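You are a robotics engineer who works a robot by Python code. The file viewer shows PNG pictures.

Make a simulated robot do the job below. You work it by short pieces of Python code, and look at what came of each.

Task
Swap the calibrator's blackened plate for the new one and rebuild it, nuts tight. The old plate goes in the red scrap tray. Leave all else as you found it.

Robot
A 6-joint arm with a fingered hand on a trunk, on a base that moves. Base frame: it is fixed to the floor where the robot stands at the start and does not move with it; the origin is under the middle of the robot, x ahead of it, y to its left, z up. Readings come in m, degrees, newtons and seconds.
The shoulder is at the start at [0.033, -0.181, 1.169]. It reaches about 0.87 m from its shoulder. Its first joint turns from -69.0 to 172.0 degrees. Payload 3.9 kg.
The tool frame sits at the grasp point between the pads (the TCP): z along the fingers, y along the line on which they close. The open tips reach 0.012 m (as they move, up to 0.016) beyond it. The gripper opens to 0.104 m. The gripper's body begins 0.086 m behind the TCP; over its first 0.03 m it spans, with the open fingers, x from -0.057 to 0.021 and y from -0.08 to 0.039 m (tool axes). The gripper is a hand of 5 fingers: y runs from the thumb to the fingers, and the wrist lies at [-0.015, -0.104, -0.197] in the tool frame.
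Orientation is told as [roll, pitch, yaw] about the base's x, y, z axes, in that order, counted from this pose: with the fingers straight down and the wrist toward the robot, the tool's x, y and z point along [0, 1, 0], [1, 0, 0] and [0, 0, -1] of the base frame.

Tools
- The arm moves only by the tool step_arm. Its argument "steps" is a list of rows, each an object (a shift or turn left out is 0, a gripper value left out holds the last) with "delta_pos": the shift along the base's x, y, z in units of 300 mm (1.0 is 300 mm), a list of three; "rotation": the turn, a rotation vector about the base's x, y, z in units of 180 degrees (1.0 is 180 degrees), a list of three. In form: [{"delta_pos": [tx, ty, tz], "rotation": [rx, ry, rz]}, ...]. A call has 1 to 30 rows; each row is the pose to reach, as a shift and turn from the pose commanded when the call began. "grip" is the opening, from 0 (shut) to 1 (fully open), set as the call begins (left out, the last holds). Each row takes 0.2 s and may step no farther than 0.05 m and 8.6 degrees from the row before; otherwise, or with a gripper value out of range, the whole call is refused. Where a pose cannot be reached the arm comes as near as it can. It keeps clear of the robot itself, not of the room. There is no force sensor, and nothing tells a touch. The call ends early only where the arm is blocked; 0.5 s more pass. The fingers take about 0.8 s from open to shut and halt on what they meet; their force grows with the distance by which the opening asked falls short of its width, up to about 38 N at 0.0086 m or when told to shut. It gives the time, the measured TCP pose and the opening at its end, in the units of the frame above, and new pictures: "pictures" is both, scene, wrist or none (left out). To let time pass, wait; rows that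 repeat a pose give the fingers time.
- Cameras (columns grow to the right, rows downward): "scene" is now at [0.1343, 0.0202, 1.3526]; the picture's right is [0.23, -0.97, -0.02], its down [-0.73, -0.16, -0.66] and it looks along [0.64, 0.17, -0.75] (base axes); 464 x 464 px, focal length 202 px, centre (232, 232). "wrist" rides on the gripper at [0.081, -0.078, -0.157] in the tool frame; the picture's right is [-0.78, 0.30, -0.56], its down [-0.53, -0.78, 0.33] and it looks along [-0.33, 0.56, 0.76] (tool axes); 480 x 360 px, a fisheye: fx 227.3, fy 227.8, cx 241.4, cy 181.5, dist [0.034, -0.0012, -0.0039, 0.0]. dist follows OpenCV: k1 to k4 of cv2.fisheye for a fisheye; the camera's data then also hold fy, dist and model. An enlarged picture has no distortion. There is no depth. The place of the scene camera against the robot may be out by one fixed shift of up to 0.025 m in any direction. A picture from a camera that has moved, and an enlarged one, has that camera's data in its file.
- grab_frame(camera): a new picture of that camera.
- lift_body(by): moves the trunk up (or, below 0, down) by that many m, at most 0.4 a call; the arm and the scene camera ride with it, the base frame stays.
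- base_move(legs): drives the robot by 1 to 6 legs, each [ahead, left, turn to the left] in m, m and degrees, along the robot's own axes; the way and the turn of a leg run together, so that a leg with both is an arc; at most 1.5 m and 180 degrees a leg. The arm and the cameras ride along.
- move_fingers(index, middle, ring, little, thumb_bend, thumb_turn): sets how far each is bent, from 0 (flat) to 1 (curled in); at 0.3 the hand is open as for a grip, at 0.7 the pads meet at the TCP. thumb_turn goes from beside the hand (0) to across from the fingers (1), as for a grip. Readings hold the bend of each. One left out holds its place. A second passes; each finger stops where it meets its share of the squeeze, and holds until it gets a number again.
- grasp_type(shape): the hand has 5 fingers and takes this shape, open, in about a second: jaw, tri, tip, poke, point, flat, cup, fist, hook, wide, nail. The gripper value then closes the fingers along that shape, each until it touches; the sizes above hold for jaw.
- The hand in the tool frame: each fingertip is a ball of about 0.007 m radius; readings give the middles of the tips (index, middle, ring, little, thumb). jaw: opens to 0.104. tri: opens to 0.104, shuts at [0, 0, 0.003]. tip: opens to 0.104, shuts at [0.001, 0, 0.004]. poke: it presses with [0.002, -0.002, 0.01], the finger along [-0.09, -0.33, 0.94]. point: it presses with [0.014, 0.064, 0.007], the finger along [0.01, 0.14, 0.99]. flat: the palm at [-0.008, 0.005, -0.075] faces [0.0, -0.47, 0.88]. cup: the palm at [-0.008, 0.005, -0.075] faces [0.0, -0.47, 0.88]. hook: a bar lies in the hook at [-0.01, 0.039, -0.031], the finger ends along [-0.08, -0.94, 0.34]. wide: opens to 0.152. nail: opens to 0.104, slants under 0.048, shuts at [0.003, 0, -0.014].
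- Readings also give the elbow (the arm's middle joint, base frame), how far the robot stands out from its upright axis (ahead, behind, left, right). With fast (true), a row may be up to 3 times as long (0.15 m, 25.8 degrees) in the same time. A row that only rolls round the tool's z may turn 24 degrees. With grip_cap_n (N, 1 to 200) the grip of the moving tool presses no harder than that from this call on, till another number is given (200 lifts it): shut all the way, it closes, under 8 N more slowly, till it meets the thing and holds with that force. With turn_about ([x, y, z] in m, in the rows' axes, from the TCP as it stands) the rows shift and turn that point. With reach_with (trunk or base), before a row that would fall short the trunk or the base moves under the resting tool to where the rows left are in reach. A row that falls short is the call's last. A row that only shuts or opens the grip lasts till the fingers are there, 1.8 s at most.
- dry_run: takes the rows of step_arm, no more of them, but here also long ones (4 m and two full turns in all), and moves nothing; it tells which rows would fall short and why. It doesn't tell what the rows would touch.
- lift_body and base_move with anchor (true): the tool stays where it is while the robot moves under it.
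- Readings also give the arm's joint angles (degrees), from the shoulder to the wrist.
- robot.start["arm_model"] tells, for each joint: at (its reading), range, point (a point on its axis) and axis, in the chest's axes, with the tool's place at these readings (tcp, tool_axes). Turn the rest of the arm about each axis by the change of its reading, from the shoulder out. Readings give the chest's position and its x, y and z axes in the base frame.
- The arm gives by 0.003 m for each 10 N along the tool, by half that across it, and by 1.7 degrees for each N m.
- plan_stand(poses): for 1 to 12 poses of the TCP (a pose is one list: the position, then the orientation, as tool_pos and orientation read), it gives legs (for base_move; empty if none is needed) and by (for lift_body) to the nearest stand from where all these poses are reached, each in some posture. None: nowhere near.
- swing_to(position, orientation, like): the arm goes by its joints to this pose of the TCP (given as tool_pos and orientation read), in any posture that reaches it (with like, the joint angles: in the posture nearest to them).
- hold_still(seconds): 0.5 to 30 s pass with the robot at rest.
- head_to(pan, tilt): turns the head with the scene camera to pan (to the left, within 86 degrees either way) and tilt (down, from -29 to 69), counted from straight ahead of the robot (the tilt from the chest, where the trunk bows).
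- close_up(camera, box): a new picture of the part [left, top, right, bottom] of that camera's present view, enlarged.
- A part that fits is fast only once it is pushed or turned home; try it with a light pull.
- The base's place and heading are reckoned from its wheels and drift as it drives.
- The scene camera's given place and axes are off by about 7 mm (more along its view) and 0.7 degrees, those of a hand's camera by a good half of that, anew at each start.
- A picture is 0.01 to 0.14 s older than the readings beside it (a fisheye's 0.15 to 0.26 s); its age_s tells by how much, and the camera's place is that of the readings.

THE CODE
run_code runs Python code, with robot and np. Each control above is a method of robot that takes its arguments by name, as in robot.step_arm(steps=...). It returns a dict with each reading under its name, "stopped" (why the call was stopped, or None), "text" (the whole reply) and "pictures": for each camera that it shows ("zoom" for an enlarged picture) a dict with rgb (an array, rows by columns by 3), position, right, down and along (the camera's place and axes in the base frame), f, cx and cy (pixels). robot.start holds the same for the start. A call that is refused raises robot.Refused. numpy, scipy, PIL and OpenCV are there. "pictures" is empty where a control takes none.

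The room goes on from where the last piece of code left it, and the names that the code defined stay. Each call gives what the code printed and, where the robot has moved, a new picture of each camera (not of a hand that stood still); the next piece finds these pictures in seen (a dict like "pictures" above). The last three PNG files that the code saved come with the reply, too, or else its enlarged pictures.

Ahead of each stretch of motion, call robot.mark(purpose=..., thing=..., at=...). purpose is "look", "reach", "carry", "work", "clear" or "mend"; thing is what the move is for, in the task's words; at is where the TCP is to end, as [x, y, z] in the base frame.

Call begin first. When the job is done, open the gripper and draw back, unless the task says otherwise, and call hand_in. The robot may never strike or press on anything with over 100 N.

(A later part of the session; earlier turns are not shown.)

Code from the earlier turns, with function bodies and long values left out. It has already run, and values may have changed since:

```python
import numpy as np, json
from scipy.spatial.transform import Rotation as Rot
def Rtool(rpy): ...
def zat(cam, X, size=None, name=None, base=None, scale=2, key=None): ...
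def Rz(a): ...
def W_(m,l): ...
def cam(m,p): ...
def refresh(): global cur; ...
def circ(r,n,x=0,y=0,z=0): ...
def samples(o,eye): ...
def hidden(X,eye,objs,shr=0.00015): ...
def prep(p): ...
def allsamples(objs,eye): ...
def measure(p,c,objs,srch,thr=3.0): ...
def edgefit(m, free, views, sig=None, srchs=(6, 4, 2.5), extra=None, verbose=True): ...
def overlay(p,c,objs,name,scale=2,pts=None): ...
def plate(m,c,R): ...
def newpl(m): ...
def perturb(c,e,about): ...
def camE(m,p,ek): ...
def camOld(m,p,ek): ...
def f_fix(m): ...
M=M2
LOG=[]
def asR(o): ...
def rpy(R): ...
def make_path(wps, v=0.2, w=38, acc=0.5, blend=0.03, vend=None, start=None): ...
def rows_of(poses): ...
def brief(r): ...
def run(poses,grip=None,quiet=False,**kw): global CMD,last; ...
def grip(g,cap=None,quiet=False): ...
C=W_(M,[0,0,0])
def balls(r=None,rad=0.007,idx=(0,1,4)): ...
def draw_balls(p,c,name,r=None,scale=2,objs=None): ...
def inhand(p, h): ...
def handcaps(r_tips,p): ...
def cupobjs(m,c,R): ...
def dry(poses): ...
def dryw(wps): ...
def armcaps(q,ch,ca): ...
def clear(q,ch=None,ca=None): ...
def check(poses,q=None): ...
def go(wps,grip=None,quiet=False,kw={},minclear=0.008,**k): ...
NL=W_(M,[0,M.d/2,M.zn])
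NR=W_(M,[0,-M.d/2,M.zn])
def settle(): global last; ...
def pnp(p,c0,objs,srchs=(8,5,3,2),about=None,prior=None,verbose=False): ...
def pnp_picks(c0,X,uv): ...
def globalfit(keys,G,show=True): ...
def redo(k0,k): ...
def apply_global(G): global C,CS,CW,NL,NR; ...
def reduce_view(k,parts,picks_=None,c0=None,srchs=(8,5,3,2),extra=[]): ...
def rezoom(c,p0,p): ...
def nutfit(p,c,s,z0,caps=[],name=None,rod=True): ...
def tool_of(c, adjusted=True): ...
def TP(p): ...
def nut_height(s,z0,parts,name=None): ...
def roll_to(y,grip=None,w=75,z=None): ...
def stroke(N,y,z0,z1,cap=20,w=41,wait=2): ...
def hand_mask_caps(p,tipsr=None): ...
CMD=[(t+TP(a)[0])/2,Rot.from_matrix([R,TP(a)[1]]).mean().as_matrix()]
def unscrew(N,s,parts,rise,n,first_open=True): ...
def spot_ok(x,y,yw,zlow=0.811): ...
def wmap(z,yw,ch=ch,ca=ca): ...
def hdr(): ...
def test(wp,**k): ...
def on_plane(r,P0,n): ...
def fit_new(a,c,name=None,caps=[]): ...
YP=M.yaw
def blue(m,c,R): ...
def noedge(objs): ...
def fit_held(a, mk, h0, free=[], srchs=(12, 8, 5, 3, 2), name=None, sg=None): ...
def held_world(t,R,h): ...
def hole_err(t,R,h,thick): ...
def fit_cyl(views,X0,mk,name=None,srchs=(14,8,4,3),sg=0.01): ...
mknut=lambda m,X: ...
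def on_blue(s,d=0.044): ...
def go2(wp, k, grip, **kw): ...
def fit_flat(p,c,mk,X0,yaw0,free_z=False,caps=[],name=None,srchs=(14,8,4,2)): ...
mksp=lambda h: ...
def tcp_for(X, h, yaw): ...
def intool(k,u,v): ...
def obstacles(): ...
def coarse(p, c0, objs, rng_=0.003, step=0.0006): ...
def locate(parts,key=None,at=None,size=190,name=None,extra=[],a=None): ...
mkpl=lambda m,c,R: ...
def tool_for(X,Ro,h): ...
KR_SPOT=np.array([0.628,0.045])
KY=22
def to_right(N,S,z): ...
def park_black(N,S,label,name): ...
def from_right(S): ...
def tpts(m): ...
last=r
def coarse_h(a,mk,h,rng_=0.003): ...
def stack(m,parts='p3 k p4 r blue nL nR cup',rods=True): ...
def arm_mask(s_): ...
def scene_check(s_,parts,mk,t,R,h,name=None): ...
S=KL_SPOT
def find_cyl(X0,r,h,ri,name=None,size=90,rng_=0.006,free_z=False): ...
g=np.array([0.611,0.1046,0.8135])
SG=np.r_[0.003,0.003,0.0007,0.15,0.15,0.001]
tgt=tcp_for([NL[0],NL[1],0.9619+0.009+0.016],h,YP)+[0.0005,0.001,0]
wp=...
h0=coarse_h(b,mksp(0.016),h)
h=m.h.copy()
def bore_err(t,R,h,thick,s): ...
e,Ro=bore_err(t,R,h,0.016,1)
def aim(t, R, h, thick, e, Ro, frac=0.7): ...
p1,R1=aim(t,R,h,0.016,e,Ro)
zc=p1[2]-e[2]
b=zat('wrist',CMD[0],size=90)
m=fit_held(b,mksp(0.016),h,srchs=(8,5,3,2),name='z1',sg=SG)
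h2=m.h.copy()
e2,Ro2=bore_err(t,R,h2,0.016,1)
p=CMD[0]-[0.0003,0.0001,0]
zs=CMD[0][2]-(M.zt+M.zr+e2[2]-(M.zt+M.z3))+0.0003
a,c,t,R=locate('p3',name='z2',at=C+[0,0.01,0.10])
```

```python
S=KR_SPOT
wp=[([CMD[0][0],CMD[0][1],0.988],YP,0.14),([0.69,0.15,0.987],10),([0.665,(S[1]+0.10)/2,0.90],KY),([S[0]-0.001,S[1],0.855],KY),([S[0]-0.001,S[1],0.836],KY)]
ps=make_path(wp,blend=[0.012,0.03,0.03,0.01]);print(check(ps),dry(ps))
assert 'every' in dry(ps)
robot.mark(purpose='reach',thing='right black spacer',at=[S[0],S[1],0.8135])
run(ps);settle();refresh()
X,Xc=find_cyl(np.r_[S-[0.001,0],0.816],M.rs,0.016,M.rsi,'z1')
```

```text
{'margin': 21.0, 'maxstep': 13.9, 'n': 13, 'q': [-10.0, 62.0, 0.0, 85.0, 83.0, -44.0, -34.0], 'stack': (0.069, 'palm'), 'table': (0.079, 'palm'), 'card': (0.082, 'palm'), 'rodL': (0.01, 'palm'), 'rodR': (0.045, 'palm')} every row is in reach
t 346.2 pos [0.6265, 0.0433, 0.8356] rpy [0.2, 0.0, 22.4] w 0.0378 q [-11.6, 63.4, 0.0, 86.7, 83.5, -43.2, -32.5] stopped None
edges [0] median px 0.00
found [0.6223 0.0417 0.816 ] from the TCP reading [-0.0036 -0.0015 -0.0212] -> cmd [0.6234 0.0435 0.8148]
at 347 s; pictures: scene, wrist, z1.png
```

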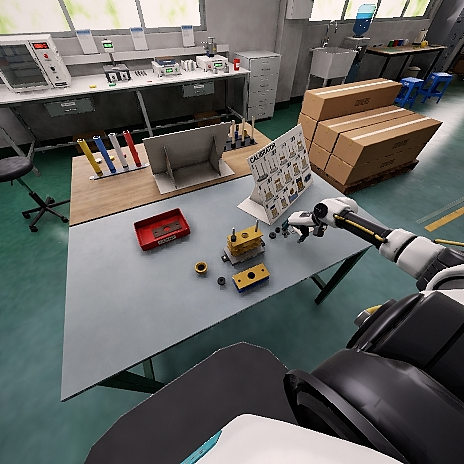

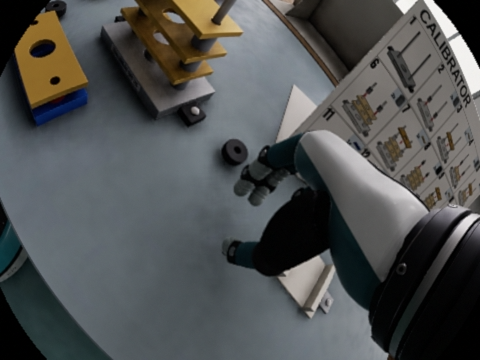

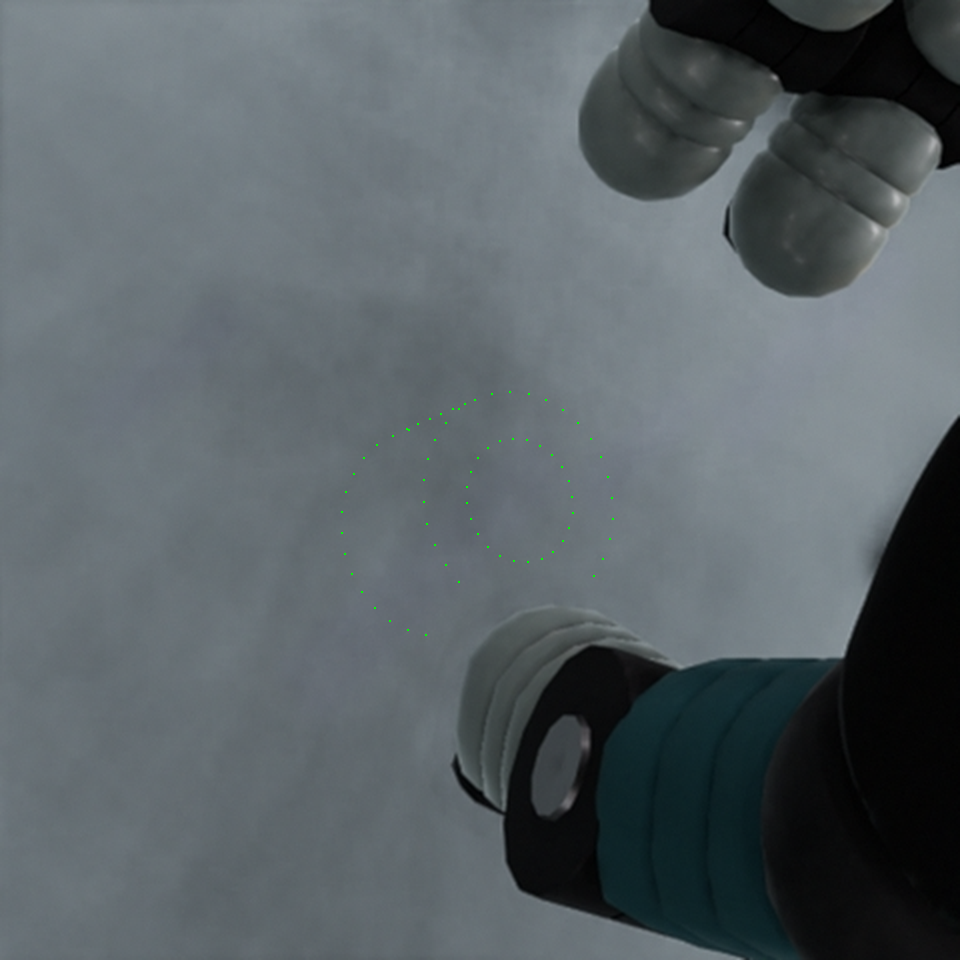

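```python
z=zat('scene',[0.63,0.03,0.81],size=78,name='z1')
z=zat('wrist',[0.65,0.0,0.81],size=200,name='z2')
for l in LOG[-3:]: print(l['text'][:900]);print()
for p,R in ps: print(p,rpy(R).round(1))
```

```text
time: 341.6
tool_pos: [0.6836, 0.2751, 0.9142]
orientation: [-1.2, -1.9, -2.5]
gripper_width: 0.011
shape: tri
bend: [0.67, 0.7, 1.0, 1.0, 0.63, 1.0]
fingertips: [[0.0089, 0.0112, 0.0045], [-0.0077, 0.0063, 0.0021], [-0.0255, -0.0037, -0.065], [-0.0377, -0.0056, -0.0712], [-0.0011, -0.0168, 0.0017]]
joint angles: [4.6, 15.1, 0.0, 116.9, 7.9, -81.9, 11.1]
elbow: [0.2923, 0.2874, 0.9771]
joints allow a turn about the tool's z of: [100.0, -100.0]
trunk travel left (down, up): [-0.395, 0.062]
robot x, y, heading: [0.2086, 0.5527, 3.0]
stands out: [0.502, 0.306, 0.284, 0.365]
chest position: [0.1862, 0.55, 1.2922]
chest axes: [[0.9984, 0.0546, -0.0117], [-0.0546, 0.9985, 0.0026], [0.0118, -0.0019, 0.9999]]
head pan, tilt: [-32.0, 48.0]

time: 343.2
tool_pos: [0.6836, 0.2751, 0.9144]
orientation: [-1.2, -1.9, -2.5]
gripper_width: 0.0378
shape: tri
bend: [0.56, 0.56, 0.96, 0.96, 0.55, 1.0]
fingertips: [[0.0087, 0.025, 0.0036], [-0.0079, 0.0251, 0.0022], [-0.0251, -0.0075, -0.0556], [-0.0375, -0.0086, -0.0617], [0.0002, -0.0256, 0.0034]]
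joint angles: [4.6, 15.1, 0.0, 116.9, 7.9, -81.9, 11.1]
elbow: [0.2926, 0.2885, 0.9763]
joints allow a turn about the tool's z of: [100.0, -100.0]
trunk travel left (down, up): [-0.395, 0.062]
robot x, y, heading: [0.2086, 0.5527, 3.0]
stands out: [0.516, 0.306, 0.284, 0.365]
chest position: [0.1862, 0.55, 1.2922]
chest axes: [[0.9984, 0.0547, -0.0116], [-0.0547, 0.9985, 0.0026], [0.0118, -0.002, 0.9999]]
head pan, tilt: [-32.0, 48.0]

time: 346.2
tool_pos: [0.6265, 0.0433, 0.8356]
orientation: [0.2, 0.0, 22.4]
gripper_width: 0.0378
shape: tri
bend: [0.56, 0.56, 0.95, 0.96, 0.55, 1.0]
fingertips: [[0.0087, 0.025, 0.0036], [-0.0079, 0.0251, 0.0022], [-0.0248, -0.0071, -0.0567], [-0.0358, -0.009, -0.0626], [0.0002, -0.0256, 0.0034]]
joint angles: [-11.6, 63.4, 0.0, 86.7, 83.5, -43.2, -32.5]
elbow: [0.2502, 0.0791, 1.1412]
joints allow a turn about the tool's z of: [200.0, -60.0]
trunk travel left (down, up): [-0.395, 0.062]
robot x, y, heading: [0.2086, 0.5527, 3.0]
stands out: [0.45, 0.306, 0.284, 0.63]
chest position: [0.1865, 0.547, 1.2927]
chest axes: [[0.9984, 0.0547, -0.0115], [-0.0546, 0.9985, 0.0043], [0.0117, -0.0037, 0.9999]]
head pan, tilt: [-31.9, 48.0]

[0.683  0.2772 0.9251] [-1.3 -1.7 -2.8]
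[0.683  0.2772 0.9502] [-0.8 -1.  -2.8]
[0.683  0.2772 0.9766] [-0.2 -0.3 -2.8]
[0.6842 0.2538 0.9878] [ 0.   0.  -0.5]
[0.6863 0.2162 0.9875] [0.  0.  3.3]
[0.6884 0.1785 0.9872] [0.  0.  7.1]
[0.6868 0.1431 0.9762] [ 0.   0.  11.2]
[0.6794 0.1171 0.9501] [ 0.   0.  15.1]
[0.6715 0.0926 0.9225] [ 0.   0.  18.9]
[0.659  0.0703 0.8949] [ 0.  0. 22.]
[0.6384 0.0532 0.8685] [ 0.  0. 22.]
[0.627  0.045  0.8458] [ 0.  0. 22.]
[0.627 0.045 0.836] [ 0.  0. 22.]
at 347 s; pictures: z1.png, z2.png
```

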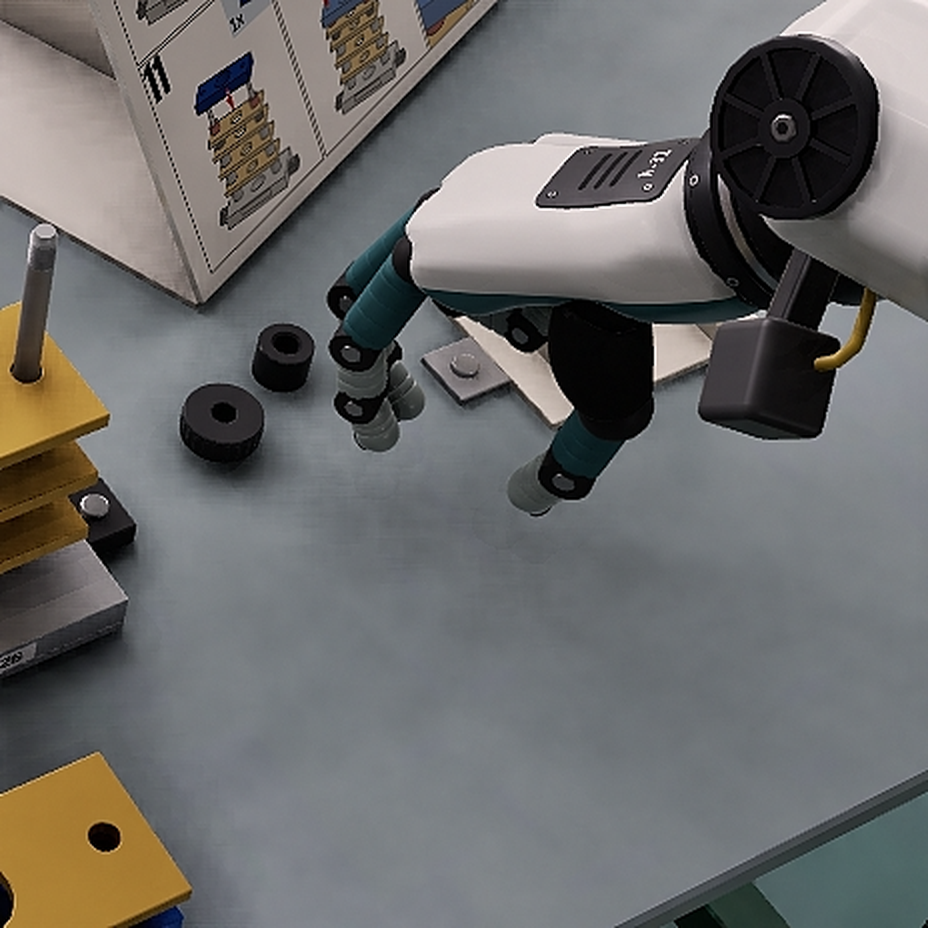

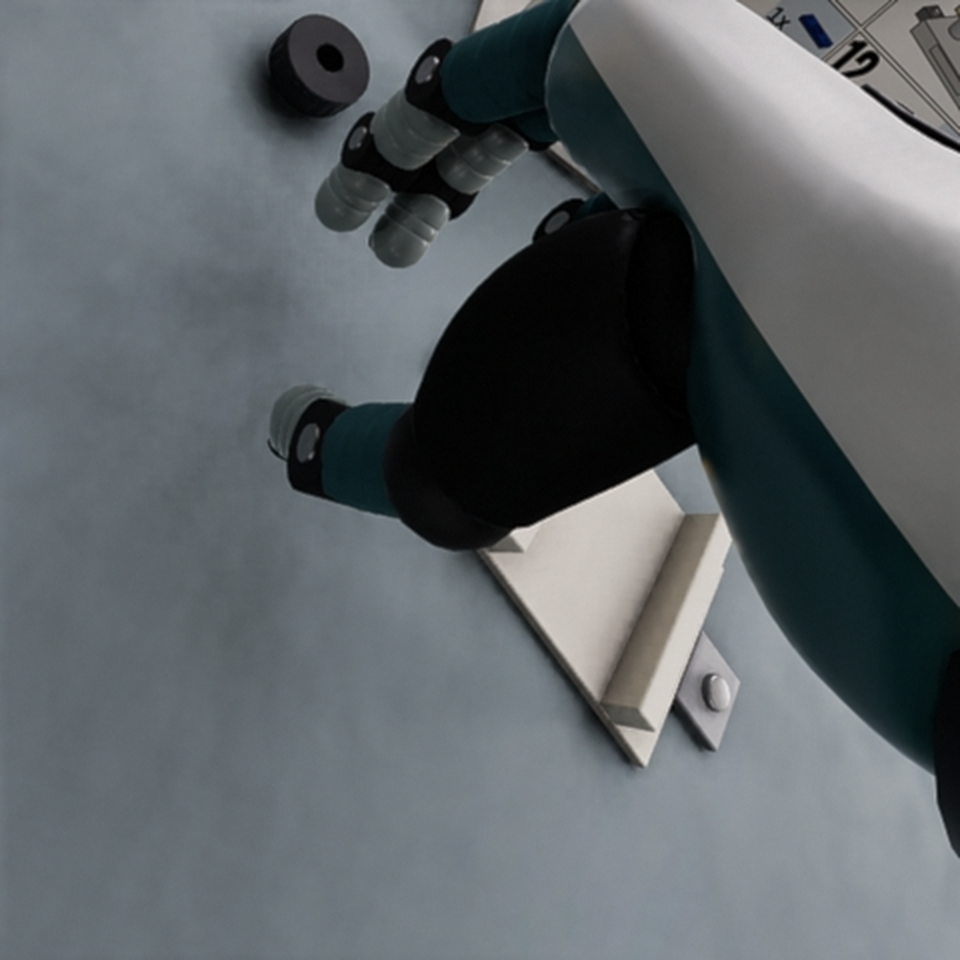

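```python
a_prev=a;c_prev=c
def ray_z(c,uv,z):
    d=np.array(c['along'])+np.array(c['right'])*(uv[0]-c['cx'])/c['f']+np.array(c['down'])*(uv[1]-c['cy'])/c['f'];p=np.array(c['position']);return p+d*(z-p[2])/d[2]
print('before',ray_z(c_prev,(678/2,830/2),0.816),a_prev['rgb'].shape)
s_=zat('scene',[0.68,0.14,0.84],size=78)
objs=stack(M,'p3')+arm_mask(s_)
cs_,_=pnp(s_,coarse(s_,cam(M,s_),objs),objs,srchs=(3,2,2),prior=np.r_[[0.001]*3,[0.001]*3],verbose=True)
overlay(s_,cs_,objs,'z1')
s2=zat('scene',[0.63,0.03,0.81],size=78);c2=cam(M,s2)
print('spacer',ray_z(c2,(284/2,342/2),0.816),'nut',ray_z(c2,(223/2,411/2),0.816))
```

```text
before [0.6248 0.0448 0.816 ] (480, 480, 3)
pnp n 386 med 0.11 shift mm [ 0.37 -0.33 -0.46] deg [ 0.01  0.25 -0.04]
spacer [0.7022 0.0513 0.816 ] nut [0.6866 0.0897 0.816 ]
at 347 s; pictures: z1.png
```

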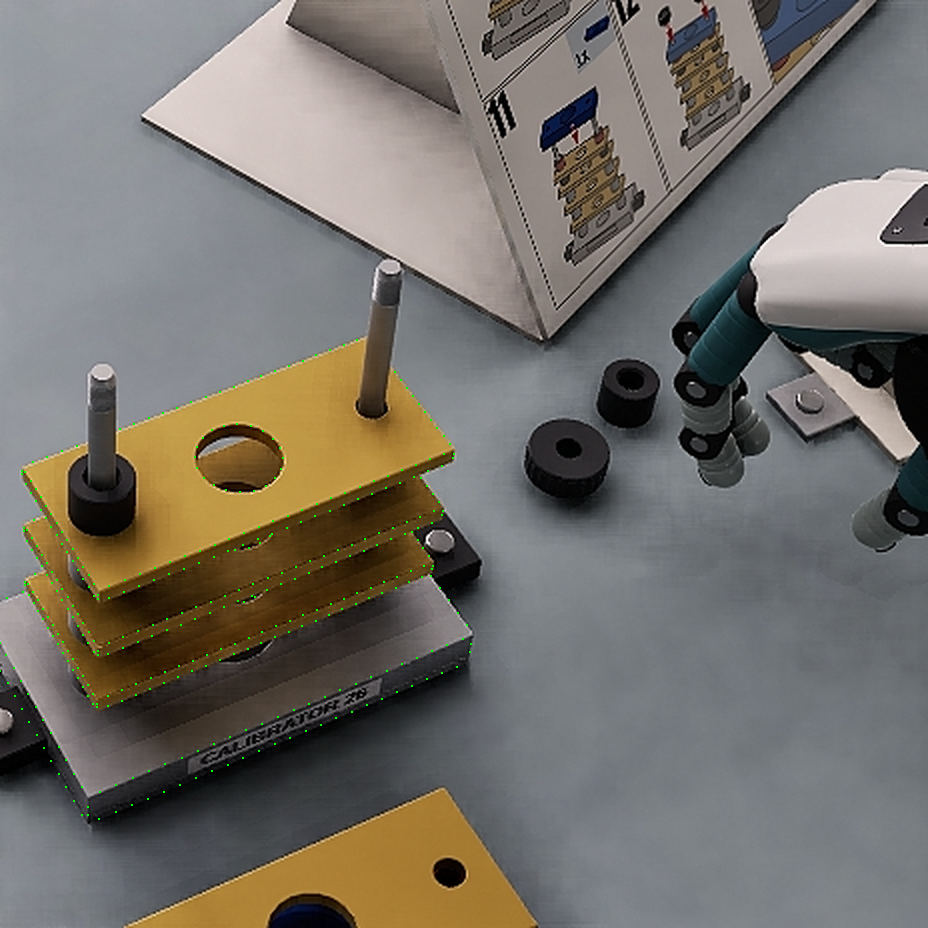

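```python
print('card corner',ray_z(cs_,(543/2,342/2),0.80),ray_z(cs_,(877/2,0/2),0.80))
print(obstacles()['card'])
Sx=np.array([0.7035,0.0515])
for y in (10,15,22,30):
    print(y,test([([0.665,0.048,0.85],y),([Sx[0],Sx[1],0.85],y),([Sx[0],Sx[1],0.8135],y),([Sx[0],Sx[1],0.85],y),([0.695,0.11,0.95],y*0.7),([0.69,0.15,0.99],5),([NR[0],NR[1],0.984],YP)]))
```

```text
card corner [0.742  0.0576 0.8   ] [ 0.8331 -0.1827  0.8   ]
(array([ 0.8807, -0.116 ,  0.9413]), array([[ 0.3506,  0.401 , -0.8463],
       [-0.9365,  0.1501, -0.3168],
       [ 0.    ,  0.9037,  0.4282]]), array([0.218 , 0.1611, 0.012 ]))
10 ('every row is in reach', {'margin': 24.1, 'maxstep': 10.0, 'n': 11, 'q': [1.0, 50.0, 0.0, 120.0, 36.0, -77.0, 29.0], 'stack': (0.079, 'cam'), 'table': (0.065, 'palm'), 'card': (0.023, 'palm'), 'rodL': (0.109, 'palm'), 'rodR': (0.065, 'cam')})
15 ('every row is in reach', {'margin': 24.1, 'maxstep': 11.7, 'n': 11, 'q': [1.0, 50.0, 0.0, 120.0, 36.0, -77.0, 29.0], 'stack': (0.092, 'palm'), 'table': (0.079, 'palm'), 'card': (0.028, 'palm'), 'rodL': (0.109, 'palm'), 'rodR': (0.067, 'palm')})
22 ('every row is in reach', {'margin': 24.1, 'maxstep': 14.4, 'n': 11, 'q': [1.0, 50.0, 0.0, 120.0, 36.0, -77.0, 29.0], 'stack': (0.09, 'palm'), 'table': (0.08, 'palm'), 'card': (0.026, 'palm'), 'rodL': (0.109, 'palm'), 'rodR': (0.067, 'palm')})
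30 ('every row is in reach', {'margin': 24.1, 'maxstep': 14.5, 'n': 12, 'q': [1.0, 50.0, 0.0, 120.0, 36.0, -77.0, 29.0], 'stack': (0.089, 'palm'), 'table': (0.075, 'palm'), 'card': (0.022, 'palm'), 'rodL': (0.109, 'palm'), 'rodR': (0.067, 'palm')})
at 347 s; pictures: scene, wrist
```

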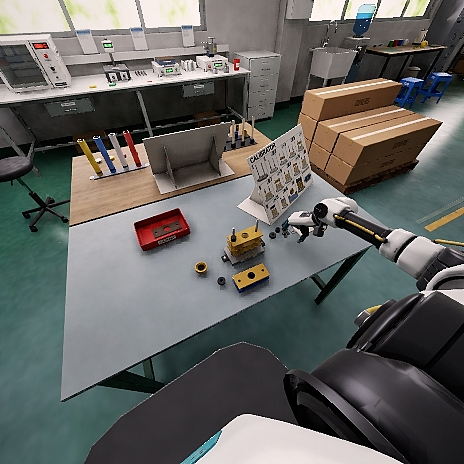

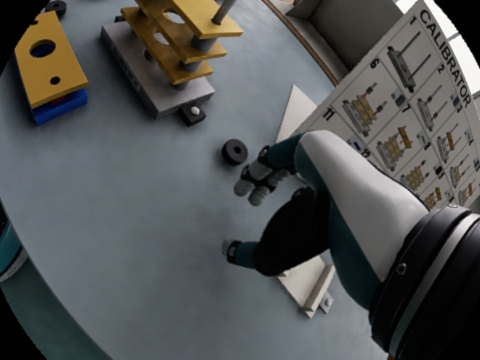

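```python
t,R=np.array(last['tool_pos']),Rtool(last['orientation'])
def ray_toolx(c,uv,x):
    d=np.array(c['along'])+np.array(c['right'])*(uv[0]-c['cx'])/c['f']+np.array(c['down'])*(uv[1]-c['cy'])/c['f'];p=R.T@(np.array(c['position'])-t);d=R.T@d;return p+d*(x-p[0])/d[0]
for n,uv,x in(('tip',(720,465),0.0087),('dip',(700,444),0.017),('pip',(695,385),0.019),('mcp',(745,295),0.023),('pip mid',(688,335),0.001)):
    print(n,ray_toolx(cs_,(uv[0]/2,uv[1]/2),x).round(4))
cc,Rc,hc=obstacles()['card'];n_=Rc[:,2];P0=ray_z(cs_,(543/2,342/2),0.80)
print('model face offset',(P0-cc)@n_)
```

```text
tip [0.0087 0.024  0.0032]
dip [ 0.017   0.0301 -0.0109]
pip [ 0.019   0.0367 -0.0375]
mcp [ 0.023   0.0284 -0.0884]
pip mid [ 0.001   0.0493 -0.0376]
model face offset 0.0018803344812384974
at 347 s; pictures: none, as the robot has not moved
```

```python
for y in (0,4,8,12):
    wp=[([0.665,0.048,0.848],(y+22)/2),([Sx[0]-0.002,Sx[1],0.846],y),([Sx[0]-0.002,Sx[1],0.8135],y),([Sx[0]-0.002,Sx[1],0.85],y),([0.695,0.11,0.95],y),([0.69,0.15,0.99],y/2),([NR[0],NR[1],0.984],YP)]
    Rr=asR(y);pp=np.r_[Sx-[0.002,0],0.8135]
    print(y,[round(float((pp+Rr@np.array(x)-P0)@n_-r),4) for x,r in(((-0.012,0.047,-0.0376),0.011),((0.0087,0.022,0.0036),0.0075),((-0.008,0.022,0.0036),0.0075),((-0.035,0.032,-0.05),0.011))],test(wp,v=0.1))
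```

```text
0 [0.0111, 0.0115, 0.0168, 0.0364] ('every row is in reach', {'margin': 24.1, 'maxstep': 9.0, 'n': 18, 'q': [1.0, 50.0, 0.0, 120.0, 36.0, -77.0, 29.0], 'stack': (0.073, 'cam'), 'table': (0.071, 'palm'), 'card': (0.031, 'palm'), 'rodL': (0.109, 'palm'), 'rodR': (0.049, 'cam')})
4 [0.0094, 0.0116, 0.0159, 0.0336] ('every row is in reach', {'margin': 24.1, 'maxstep': 7.9, 'n': 18, 'q': [1.0, 50.0, 0.0, 120.0, 36.0, -77.0, 29.0], 'stack': (0.08, 'cam'), 'table': (0.074, 'palm'), 'card': (0.03, 'palm'), 'rodL': (0.109, 'palm'), 'rodR': (0.057, 'cam')})
8 [0.008, 0.0118, 0.0151, 0.031] ('every row is in reach', {'margin': 24.1, 'maxstep': 6.8, 'n': 18, 'q': [1.0, 50.0, 0.0, 120.0, 36.0, -77.0, 29.0], 'stack': (0.082, 'cam'), 'table': (0.071, 'palm'), 'card': (0.028, 'palm'), 'rodL': (0.109, 'palm'), 'rodR': (0.064, 'cam')})
12 [0.0067, 0.0121, 0.0143, 0.0285] ('every row is in reach', {'margin': 24.1, 'maxstep': 7.5, 'n': 18, 'q': [1.0, 50.0, 0.0, 120.0, 36.0, -77.0, 29.0], 'stack': (0.086, 'cam'), 'table': (0.07, 'palm'), 'card': (0.026, 'palm'), 'rodL': (0.109, 'palm'), 'rodR': (0.067, 'palm')})
at 347 s; pictures: scene, wrist
```

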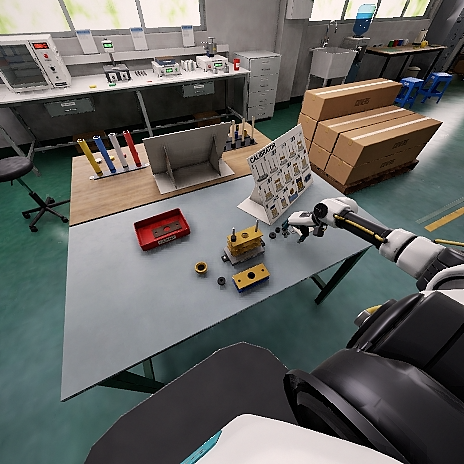

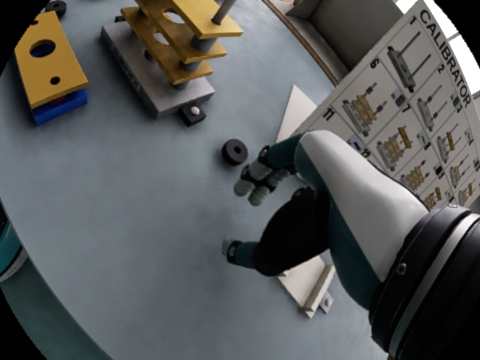

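```python
robot.mark(purpose='mend',thing='right black spacer',at=[Sx[0],Sx[1],0.8135])
go([([0.665,0.048,0.848],12),([Sx[0]-0.002,Sx[1],0.846],2),([Sx[0]-0.002,Sx[1],0.838],2,0.04)],v=0.1,grip=0.30,blend=[0.02,0.004]);settle();refresh()
X,Xc=find_cyl(np.r_[Sx-[0.001,0],0.816],M.rs,0.016,M.rsi,'z1')
z=zat('scene',[0.70,0.05,0.83],size=78,name='z2')
```

```text
t 348.5 pos [0.702, 0.0511, 0.839] rpy [0.1, -0.3, 2.0] w 0.0322 q [6.2, 46.3, 0.0, 80.8, 50.3, -52.1, -7.0] stopped None
edges [73] median px 0.61
found [0.7045 0.0517 0.816 ] from the TCP reading [ 0.0021  0.0009 -0.0216] -> cmd [0.7036 0.0524 0.8164]
at 349 s; pictures: scene, wrist, z1.png, z2.png
```

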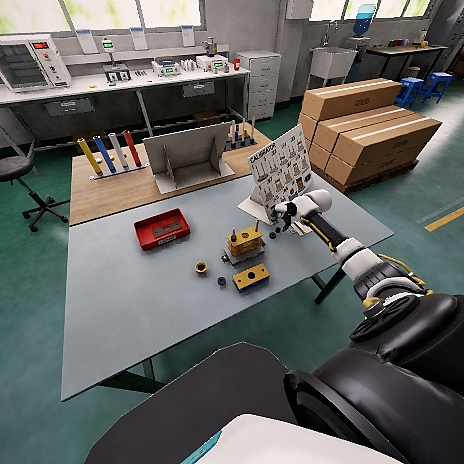

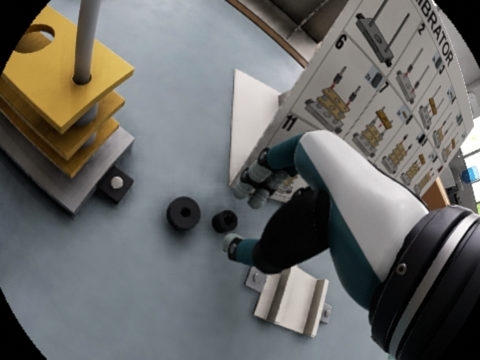

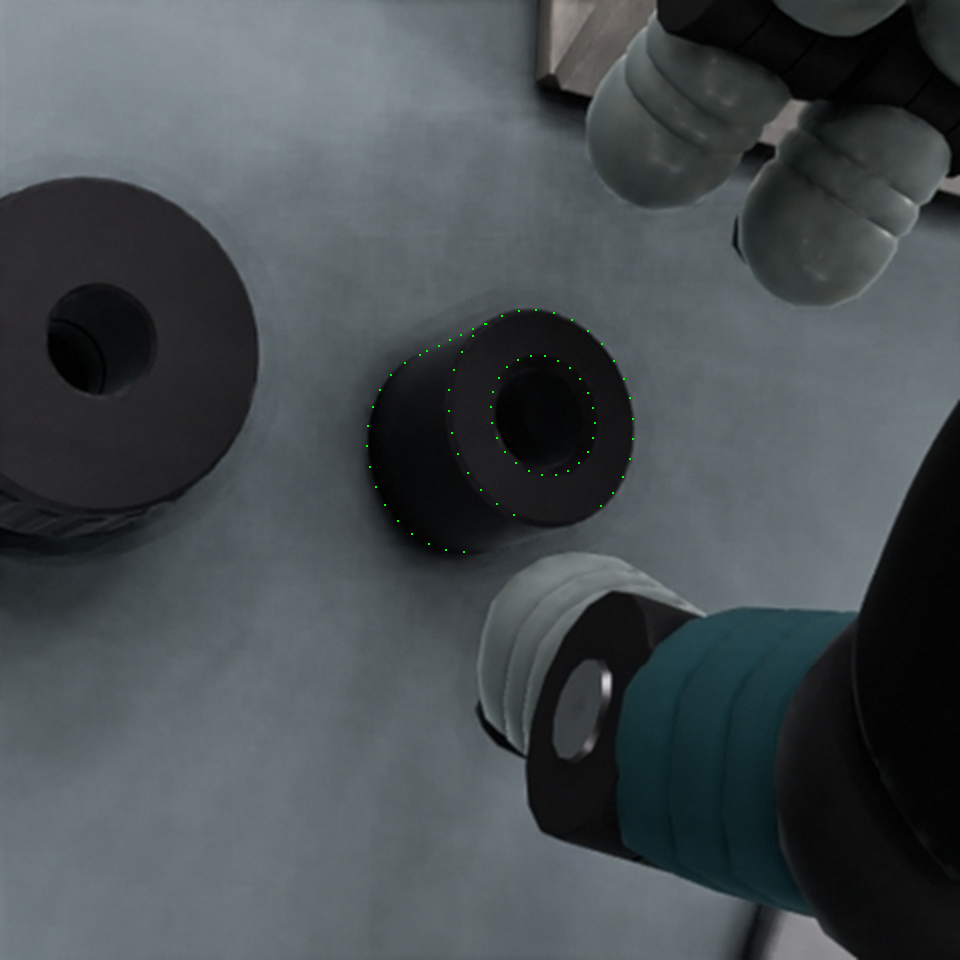

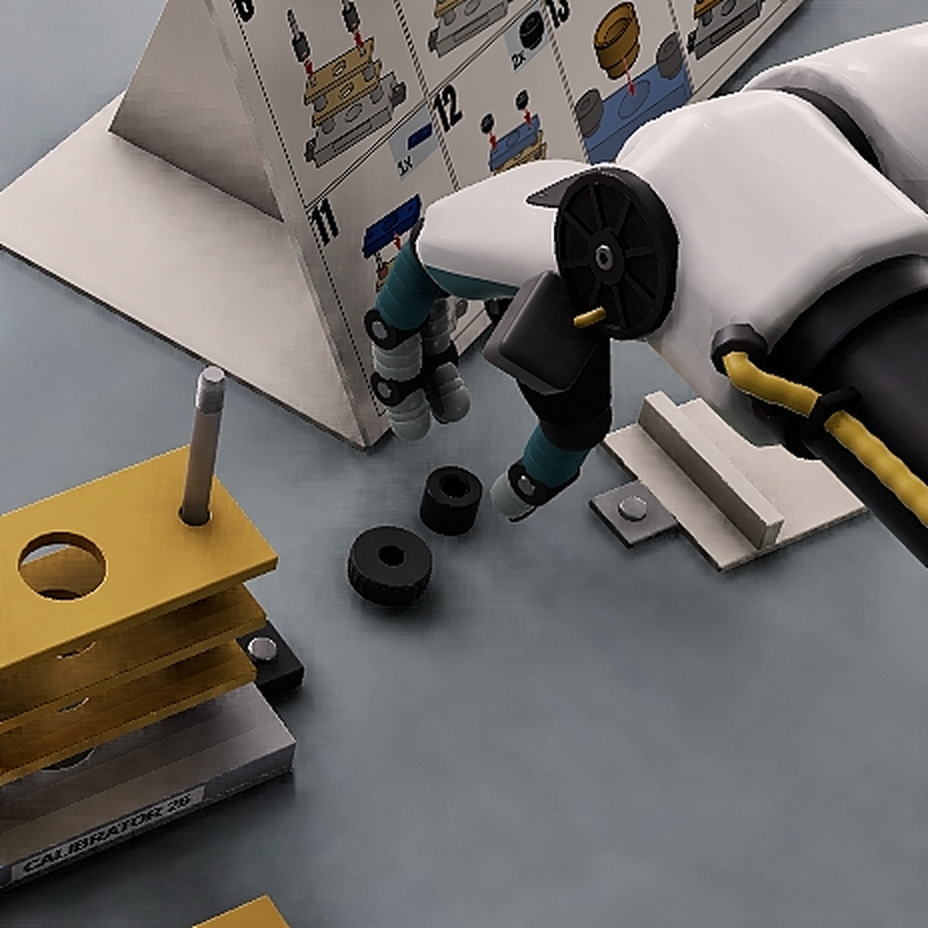

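```python
g=np.array([0.7032,0.0513,0.8135])
go([(g,2,0.05)])
grip(0,cap=8)
refresh();b=zat('wrist',CMD[0],size=90)
h0=coarse_h(b,mksp(0.016),[0.001,-0.001,-0.003,0,0,0]);m=fit_held(b,mksp(0.016),h0,srchs=(8,5,3,2),name='z3',sg=SG);h=m.h.copy()
assert np.abs(h[:2]).max()<0.005 and last['gripper_width']>0.006
robot.mark(purpose='carry',thing='right black spacer',at=[NR[0],NR[1],0.9135])
tgt=tcp_for([NR[0],NR[1],0.9619+0.009+0.016],np.array([0.0015,-0.001,-0.003]),YP)+[-0.0005,0.001,0];print(tgt)
wp=[([g[0]-0.002,g[1],0.86],2,0.12),([0.697,0.10,0.95],2),([0.69,0.145,0.993],0),([tgt[0]+0.003,tgt[1]-0.014,0.99],YP),(tgt,YP,0.08)]
print(test(wp,blend=[0.02,0.03,0.02,0.006],v=0.16))
go(wp,blend=[0.02,0.03,0.02,0.006],v=0.16);settle();refresh()
b=zat('wrist',CMD[0],size=90);h0=coarse_h(b,mksp(0.016),h);m=fit_held(b,mksp(0.016),h0,srchs=(8,5,3,2),name='z1',sg=SG);h=m.h.copy()
a,c,t,R=locate('p3',name='z2',extra=noedge(mksp(0.016)(M,*inhand(b,h))),at=C+[0,0.0,0.09])
e,Ro=bore_err(t,R,h,0.016,-1)
```

```text
t 350.0 pos [0.7031, 0.0498, 0.8151] rpy [0.2, -0.2, 2.1] w 0.0322 q [8.0, 43.4, 0.0, 76.2, 49.6, -50.4, -10.9] stopped None
t 351.4 pos [0.7032, 0.0502, 0.8151] rpy [0.2, -0.2, 2.1] w 0.012 q [8.0, 43.3, 0.0, 76.2, 49.5, -50.5, -10.9] stopped None
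   tips [[0.0087, 0.012, 0.0039], [-0.0094, 0.0118, 0.0047], [-0.0252, -0.007, -0.0549], [-0.0372, -0.0098, -0.0609], [-0.0004, -0.0177, 0.0032]] bend [0.66, 0.67, 0.95, 0.96, 0.63, 1.0]
edges [61] median px 0.27
in hand mm [-0.5  -1.28 -2.09] deg [-0.4   1.88  0.  ] {}
[0.6784 0.1864 0.9839]
('every row is in reach', {'margin': 24.2, 'maxstep': 6.5, 'n': 10, 'q': [1.0, 50.0, 0.0, 120.0, 36.0, -77.0, 29.0], 'stack': (0.072, 'cam'), 'table': (0.068, 'palm'), 'card': (0.028, 'palm'), 'rodL': (0.11, 'palm'), 'rodR': (0.051, 'cam')})
t 353.9 pos [0.6809, 0.1857, 0.9843] rpy [0.0, -0.3, -2.6] w 0.0118 q [2.0, 49.2, 0.0, 120.1, 35.7, -77.6, 28.4] stopped None
edges [51] median px 0.39
in hand mm [-0.27  0.44 -1.98] deg [ 1.67 -1.7   0.  ] {}
pnp n 292 med 0.30 shift mm [ 0.4   0.04 -0.15] deg [-0.02  0.2  -0.01]
tool by stack [0.6795 0.1857 0.9844] [ 0.04 -0.05 -2.77] | by camera reading [0.6801 0.1867 0.9846] [ 0.06 -0.25 -2.75] | cmd [0.6784 0.1864 0.9839] [ 0.    0.   -2.83]
bore mouth against rod tip (base axes) mm [ 1.5  -1.96  8.41] axis lean deg (x,y) [1.7  1.58]
at 354 s; pictures: scene, wrist, z3.png, z1.png, z2.png
```

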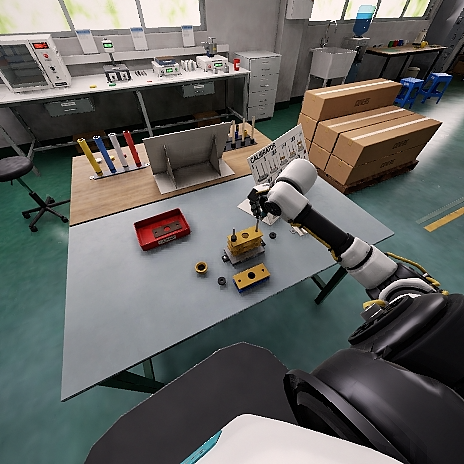

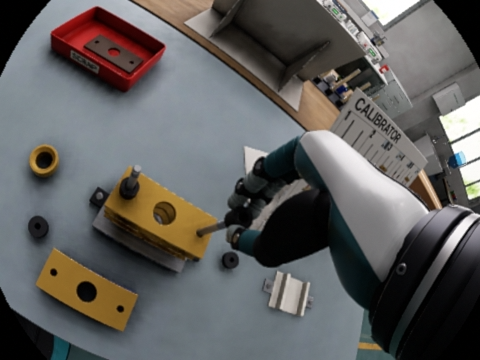

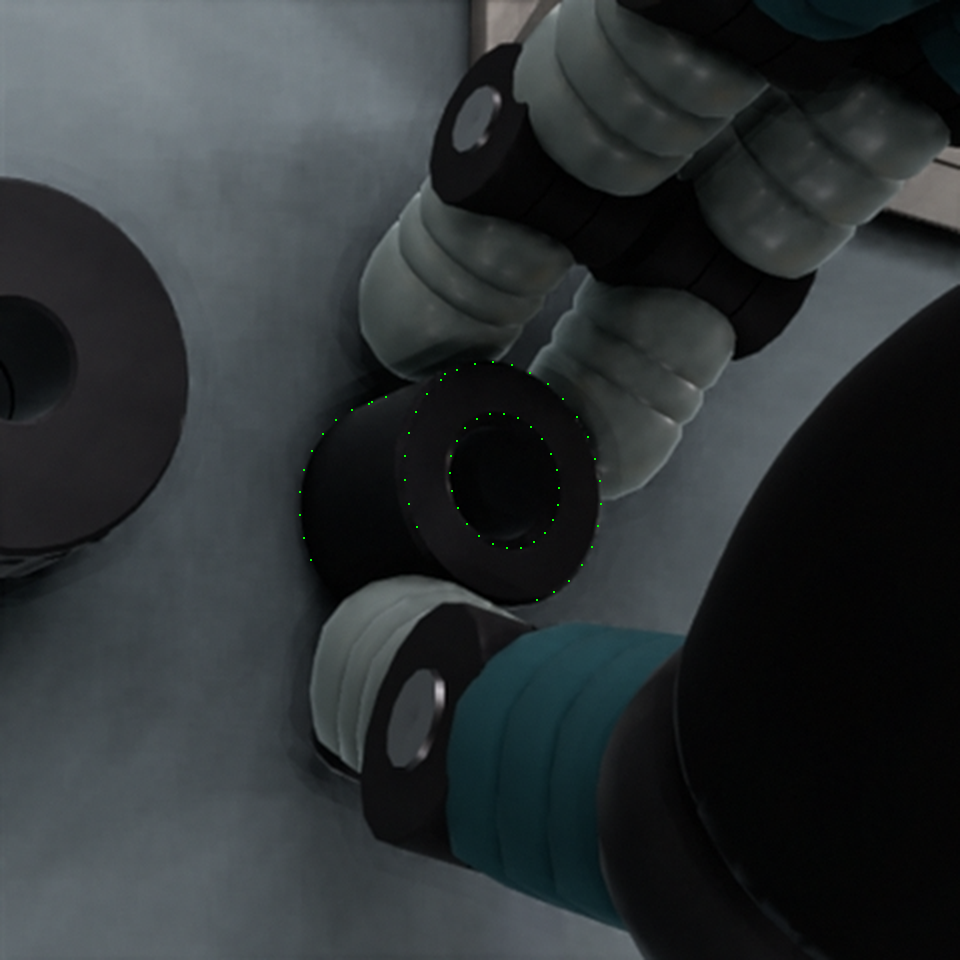

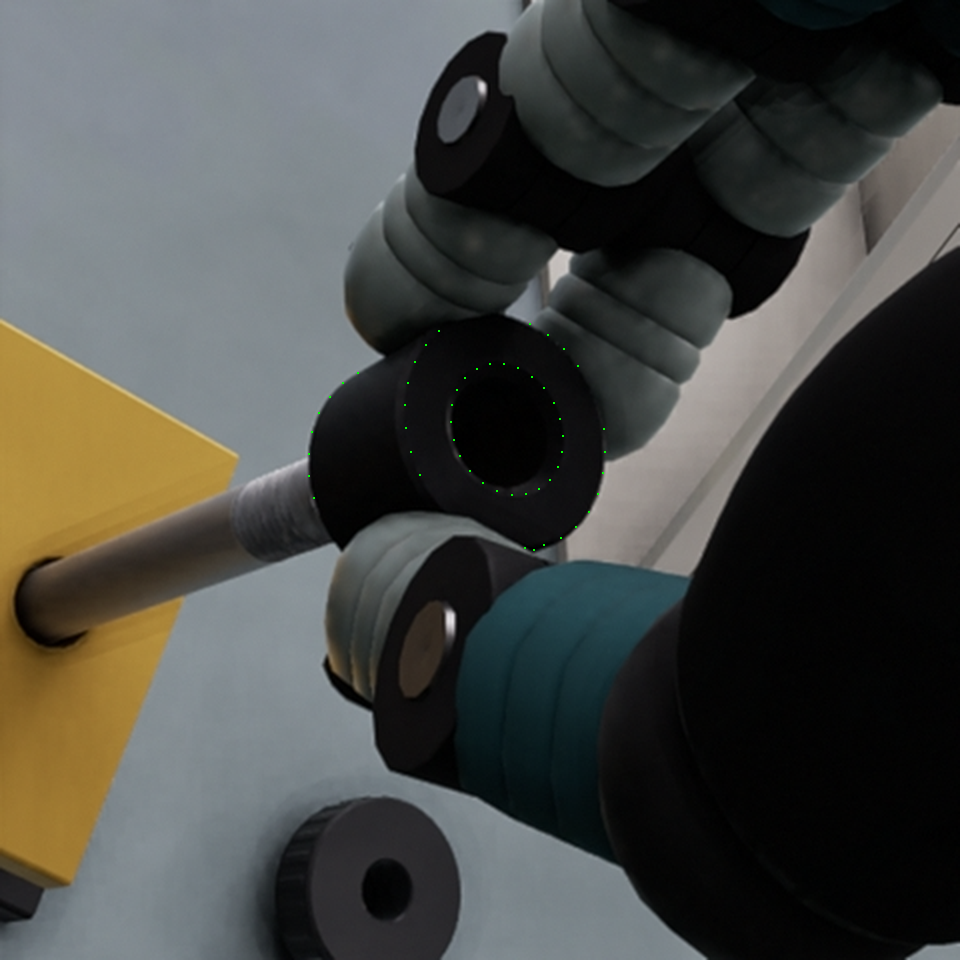

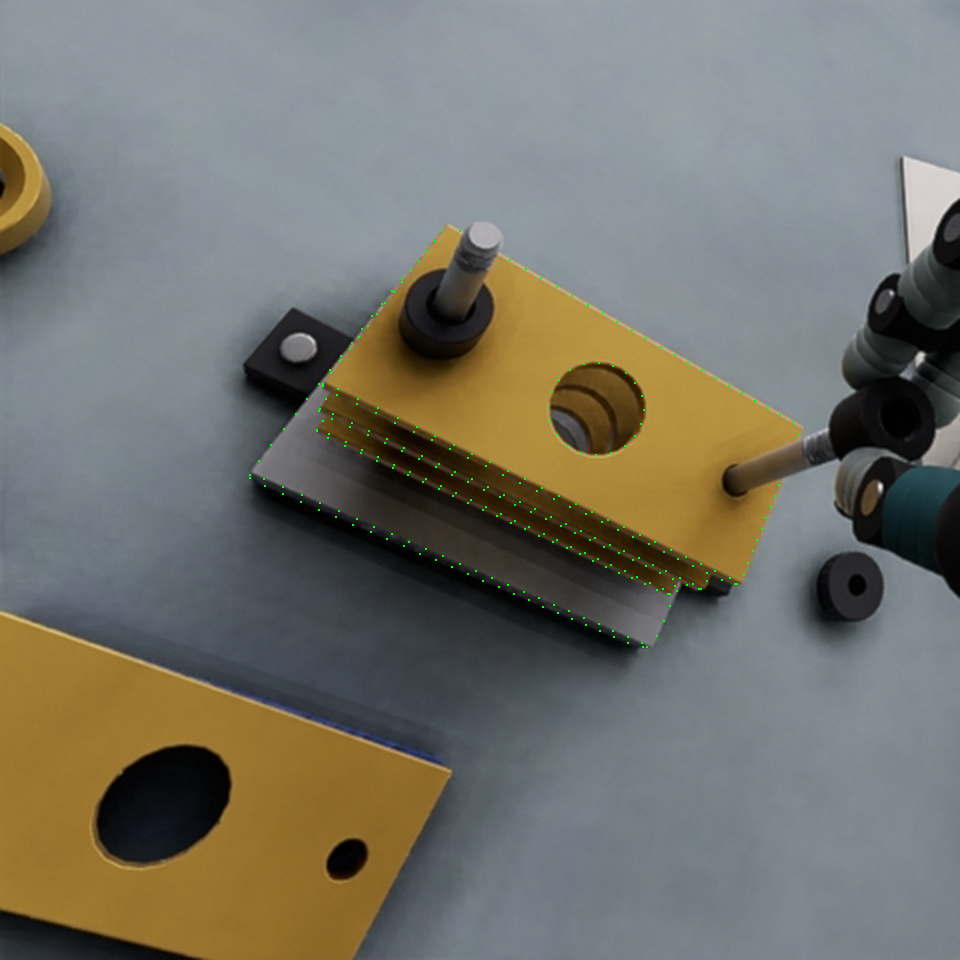

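```python
p1,R1=aim(t,R,h,0.016,e,Ro,0.6);print(p1,rpy(R1))
zc=p1[2]-e[2]
print(test([([p1[0],p1[1],zc+0.004],R1,0.03),([p1[0],p1[1],0.9135],R1,0.04)]))
go([([p1[0],p1[1],zc+0.004],R1,0.03),([p1[0],p1[1],zc-0.007],R1,0.018)],blend=0.001);settle();refresh()
b=zat('wrist',CMD[0],size=90);m=fit_held(b,mksp(0.016),h,srchs=(8,5,3,2),name='z1',sg=SG);h2=m.h.copy()
a,c,t,R=locate('p3',extra=noedge(mksp(0.016)(M,*inhand(b,h2))),at=C+[0,0.0,0.09]);e2,Ro2=bore_err(t,R,h2,0.016,-1)
z=zat('scene',NR-[0,0,0.01],name='z2')
```

```text
[0.6766 0.1881 0.9839] [ 0.9995 -0.9743 -2.8398]
('every row is in reach', {'margin': 24.1, 'maxstep': 3.8, 'n': 10, 'q': [-2.0, 41.0, 0.0, 113.0, 29.0, -69.0, 23.0], 'stack': (0.057, 'palm'), 'table': (0.156, 'palm'), 'card': (0.106, 'palm'), 'rodL': (0.071, 'palm'), 'rodR': (-0.002, 'palm')})
t 355.8 pos [0.6769, 0.1882, 0.972] rpy [1.0, -1.4, -2.6] w 0.0117 q [-1.1, 49.8, 0.0, 120.1, 35.1, -73.2, 29.6] stopped None
edges [58] median px 0.27
in hand mm [-0.02 -0.9  -4.12] deg [-3.02 -1.83  0.  ] {}
pnp n 293 med 0.22 shift mm [ 0.2  -0.43 -0.44] deg [ 0.02  0.31 -0.08]
tool by stack [0.6763 0.1876 0.9725] [ 0.83 -1.21 -2.75] | by camera reading [0.6774 0.1868 0.9735] [ 0.82 -1.52 -2.68] | cmd [0.6766 0.1881 0.9685] [ 1.   -0.97 -2.84]
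bore mouth against rod tip (base axes) mm [-1.49  0.26 -1.33] axis lean deg (x,y) [-4.18  1.2 ]
at 356 s; pictures: scene, wrist, z1.png, z2.png
```

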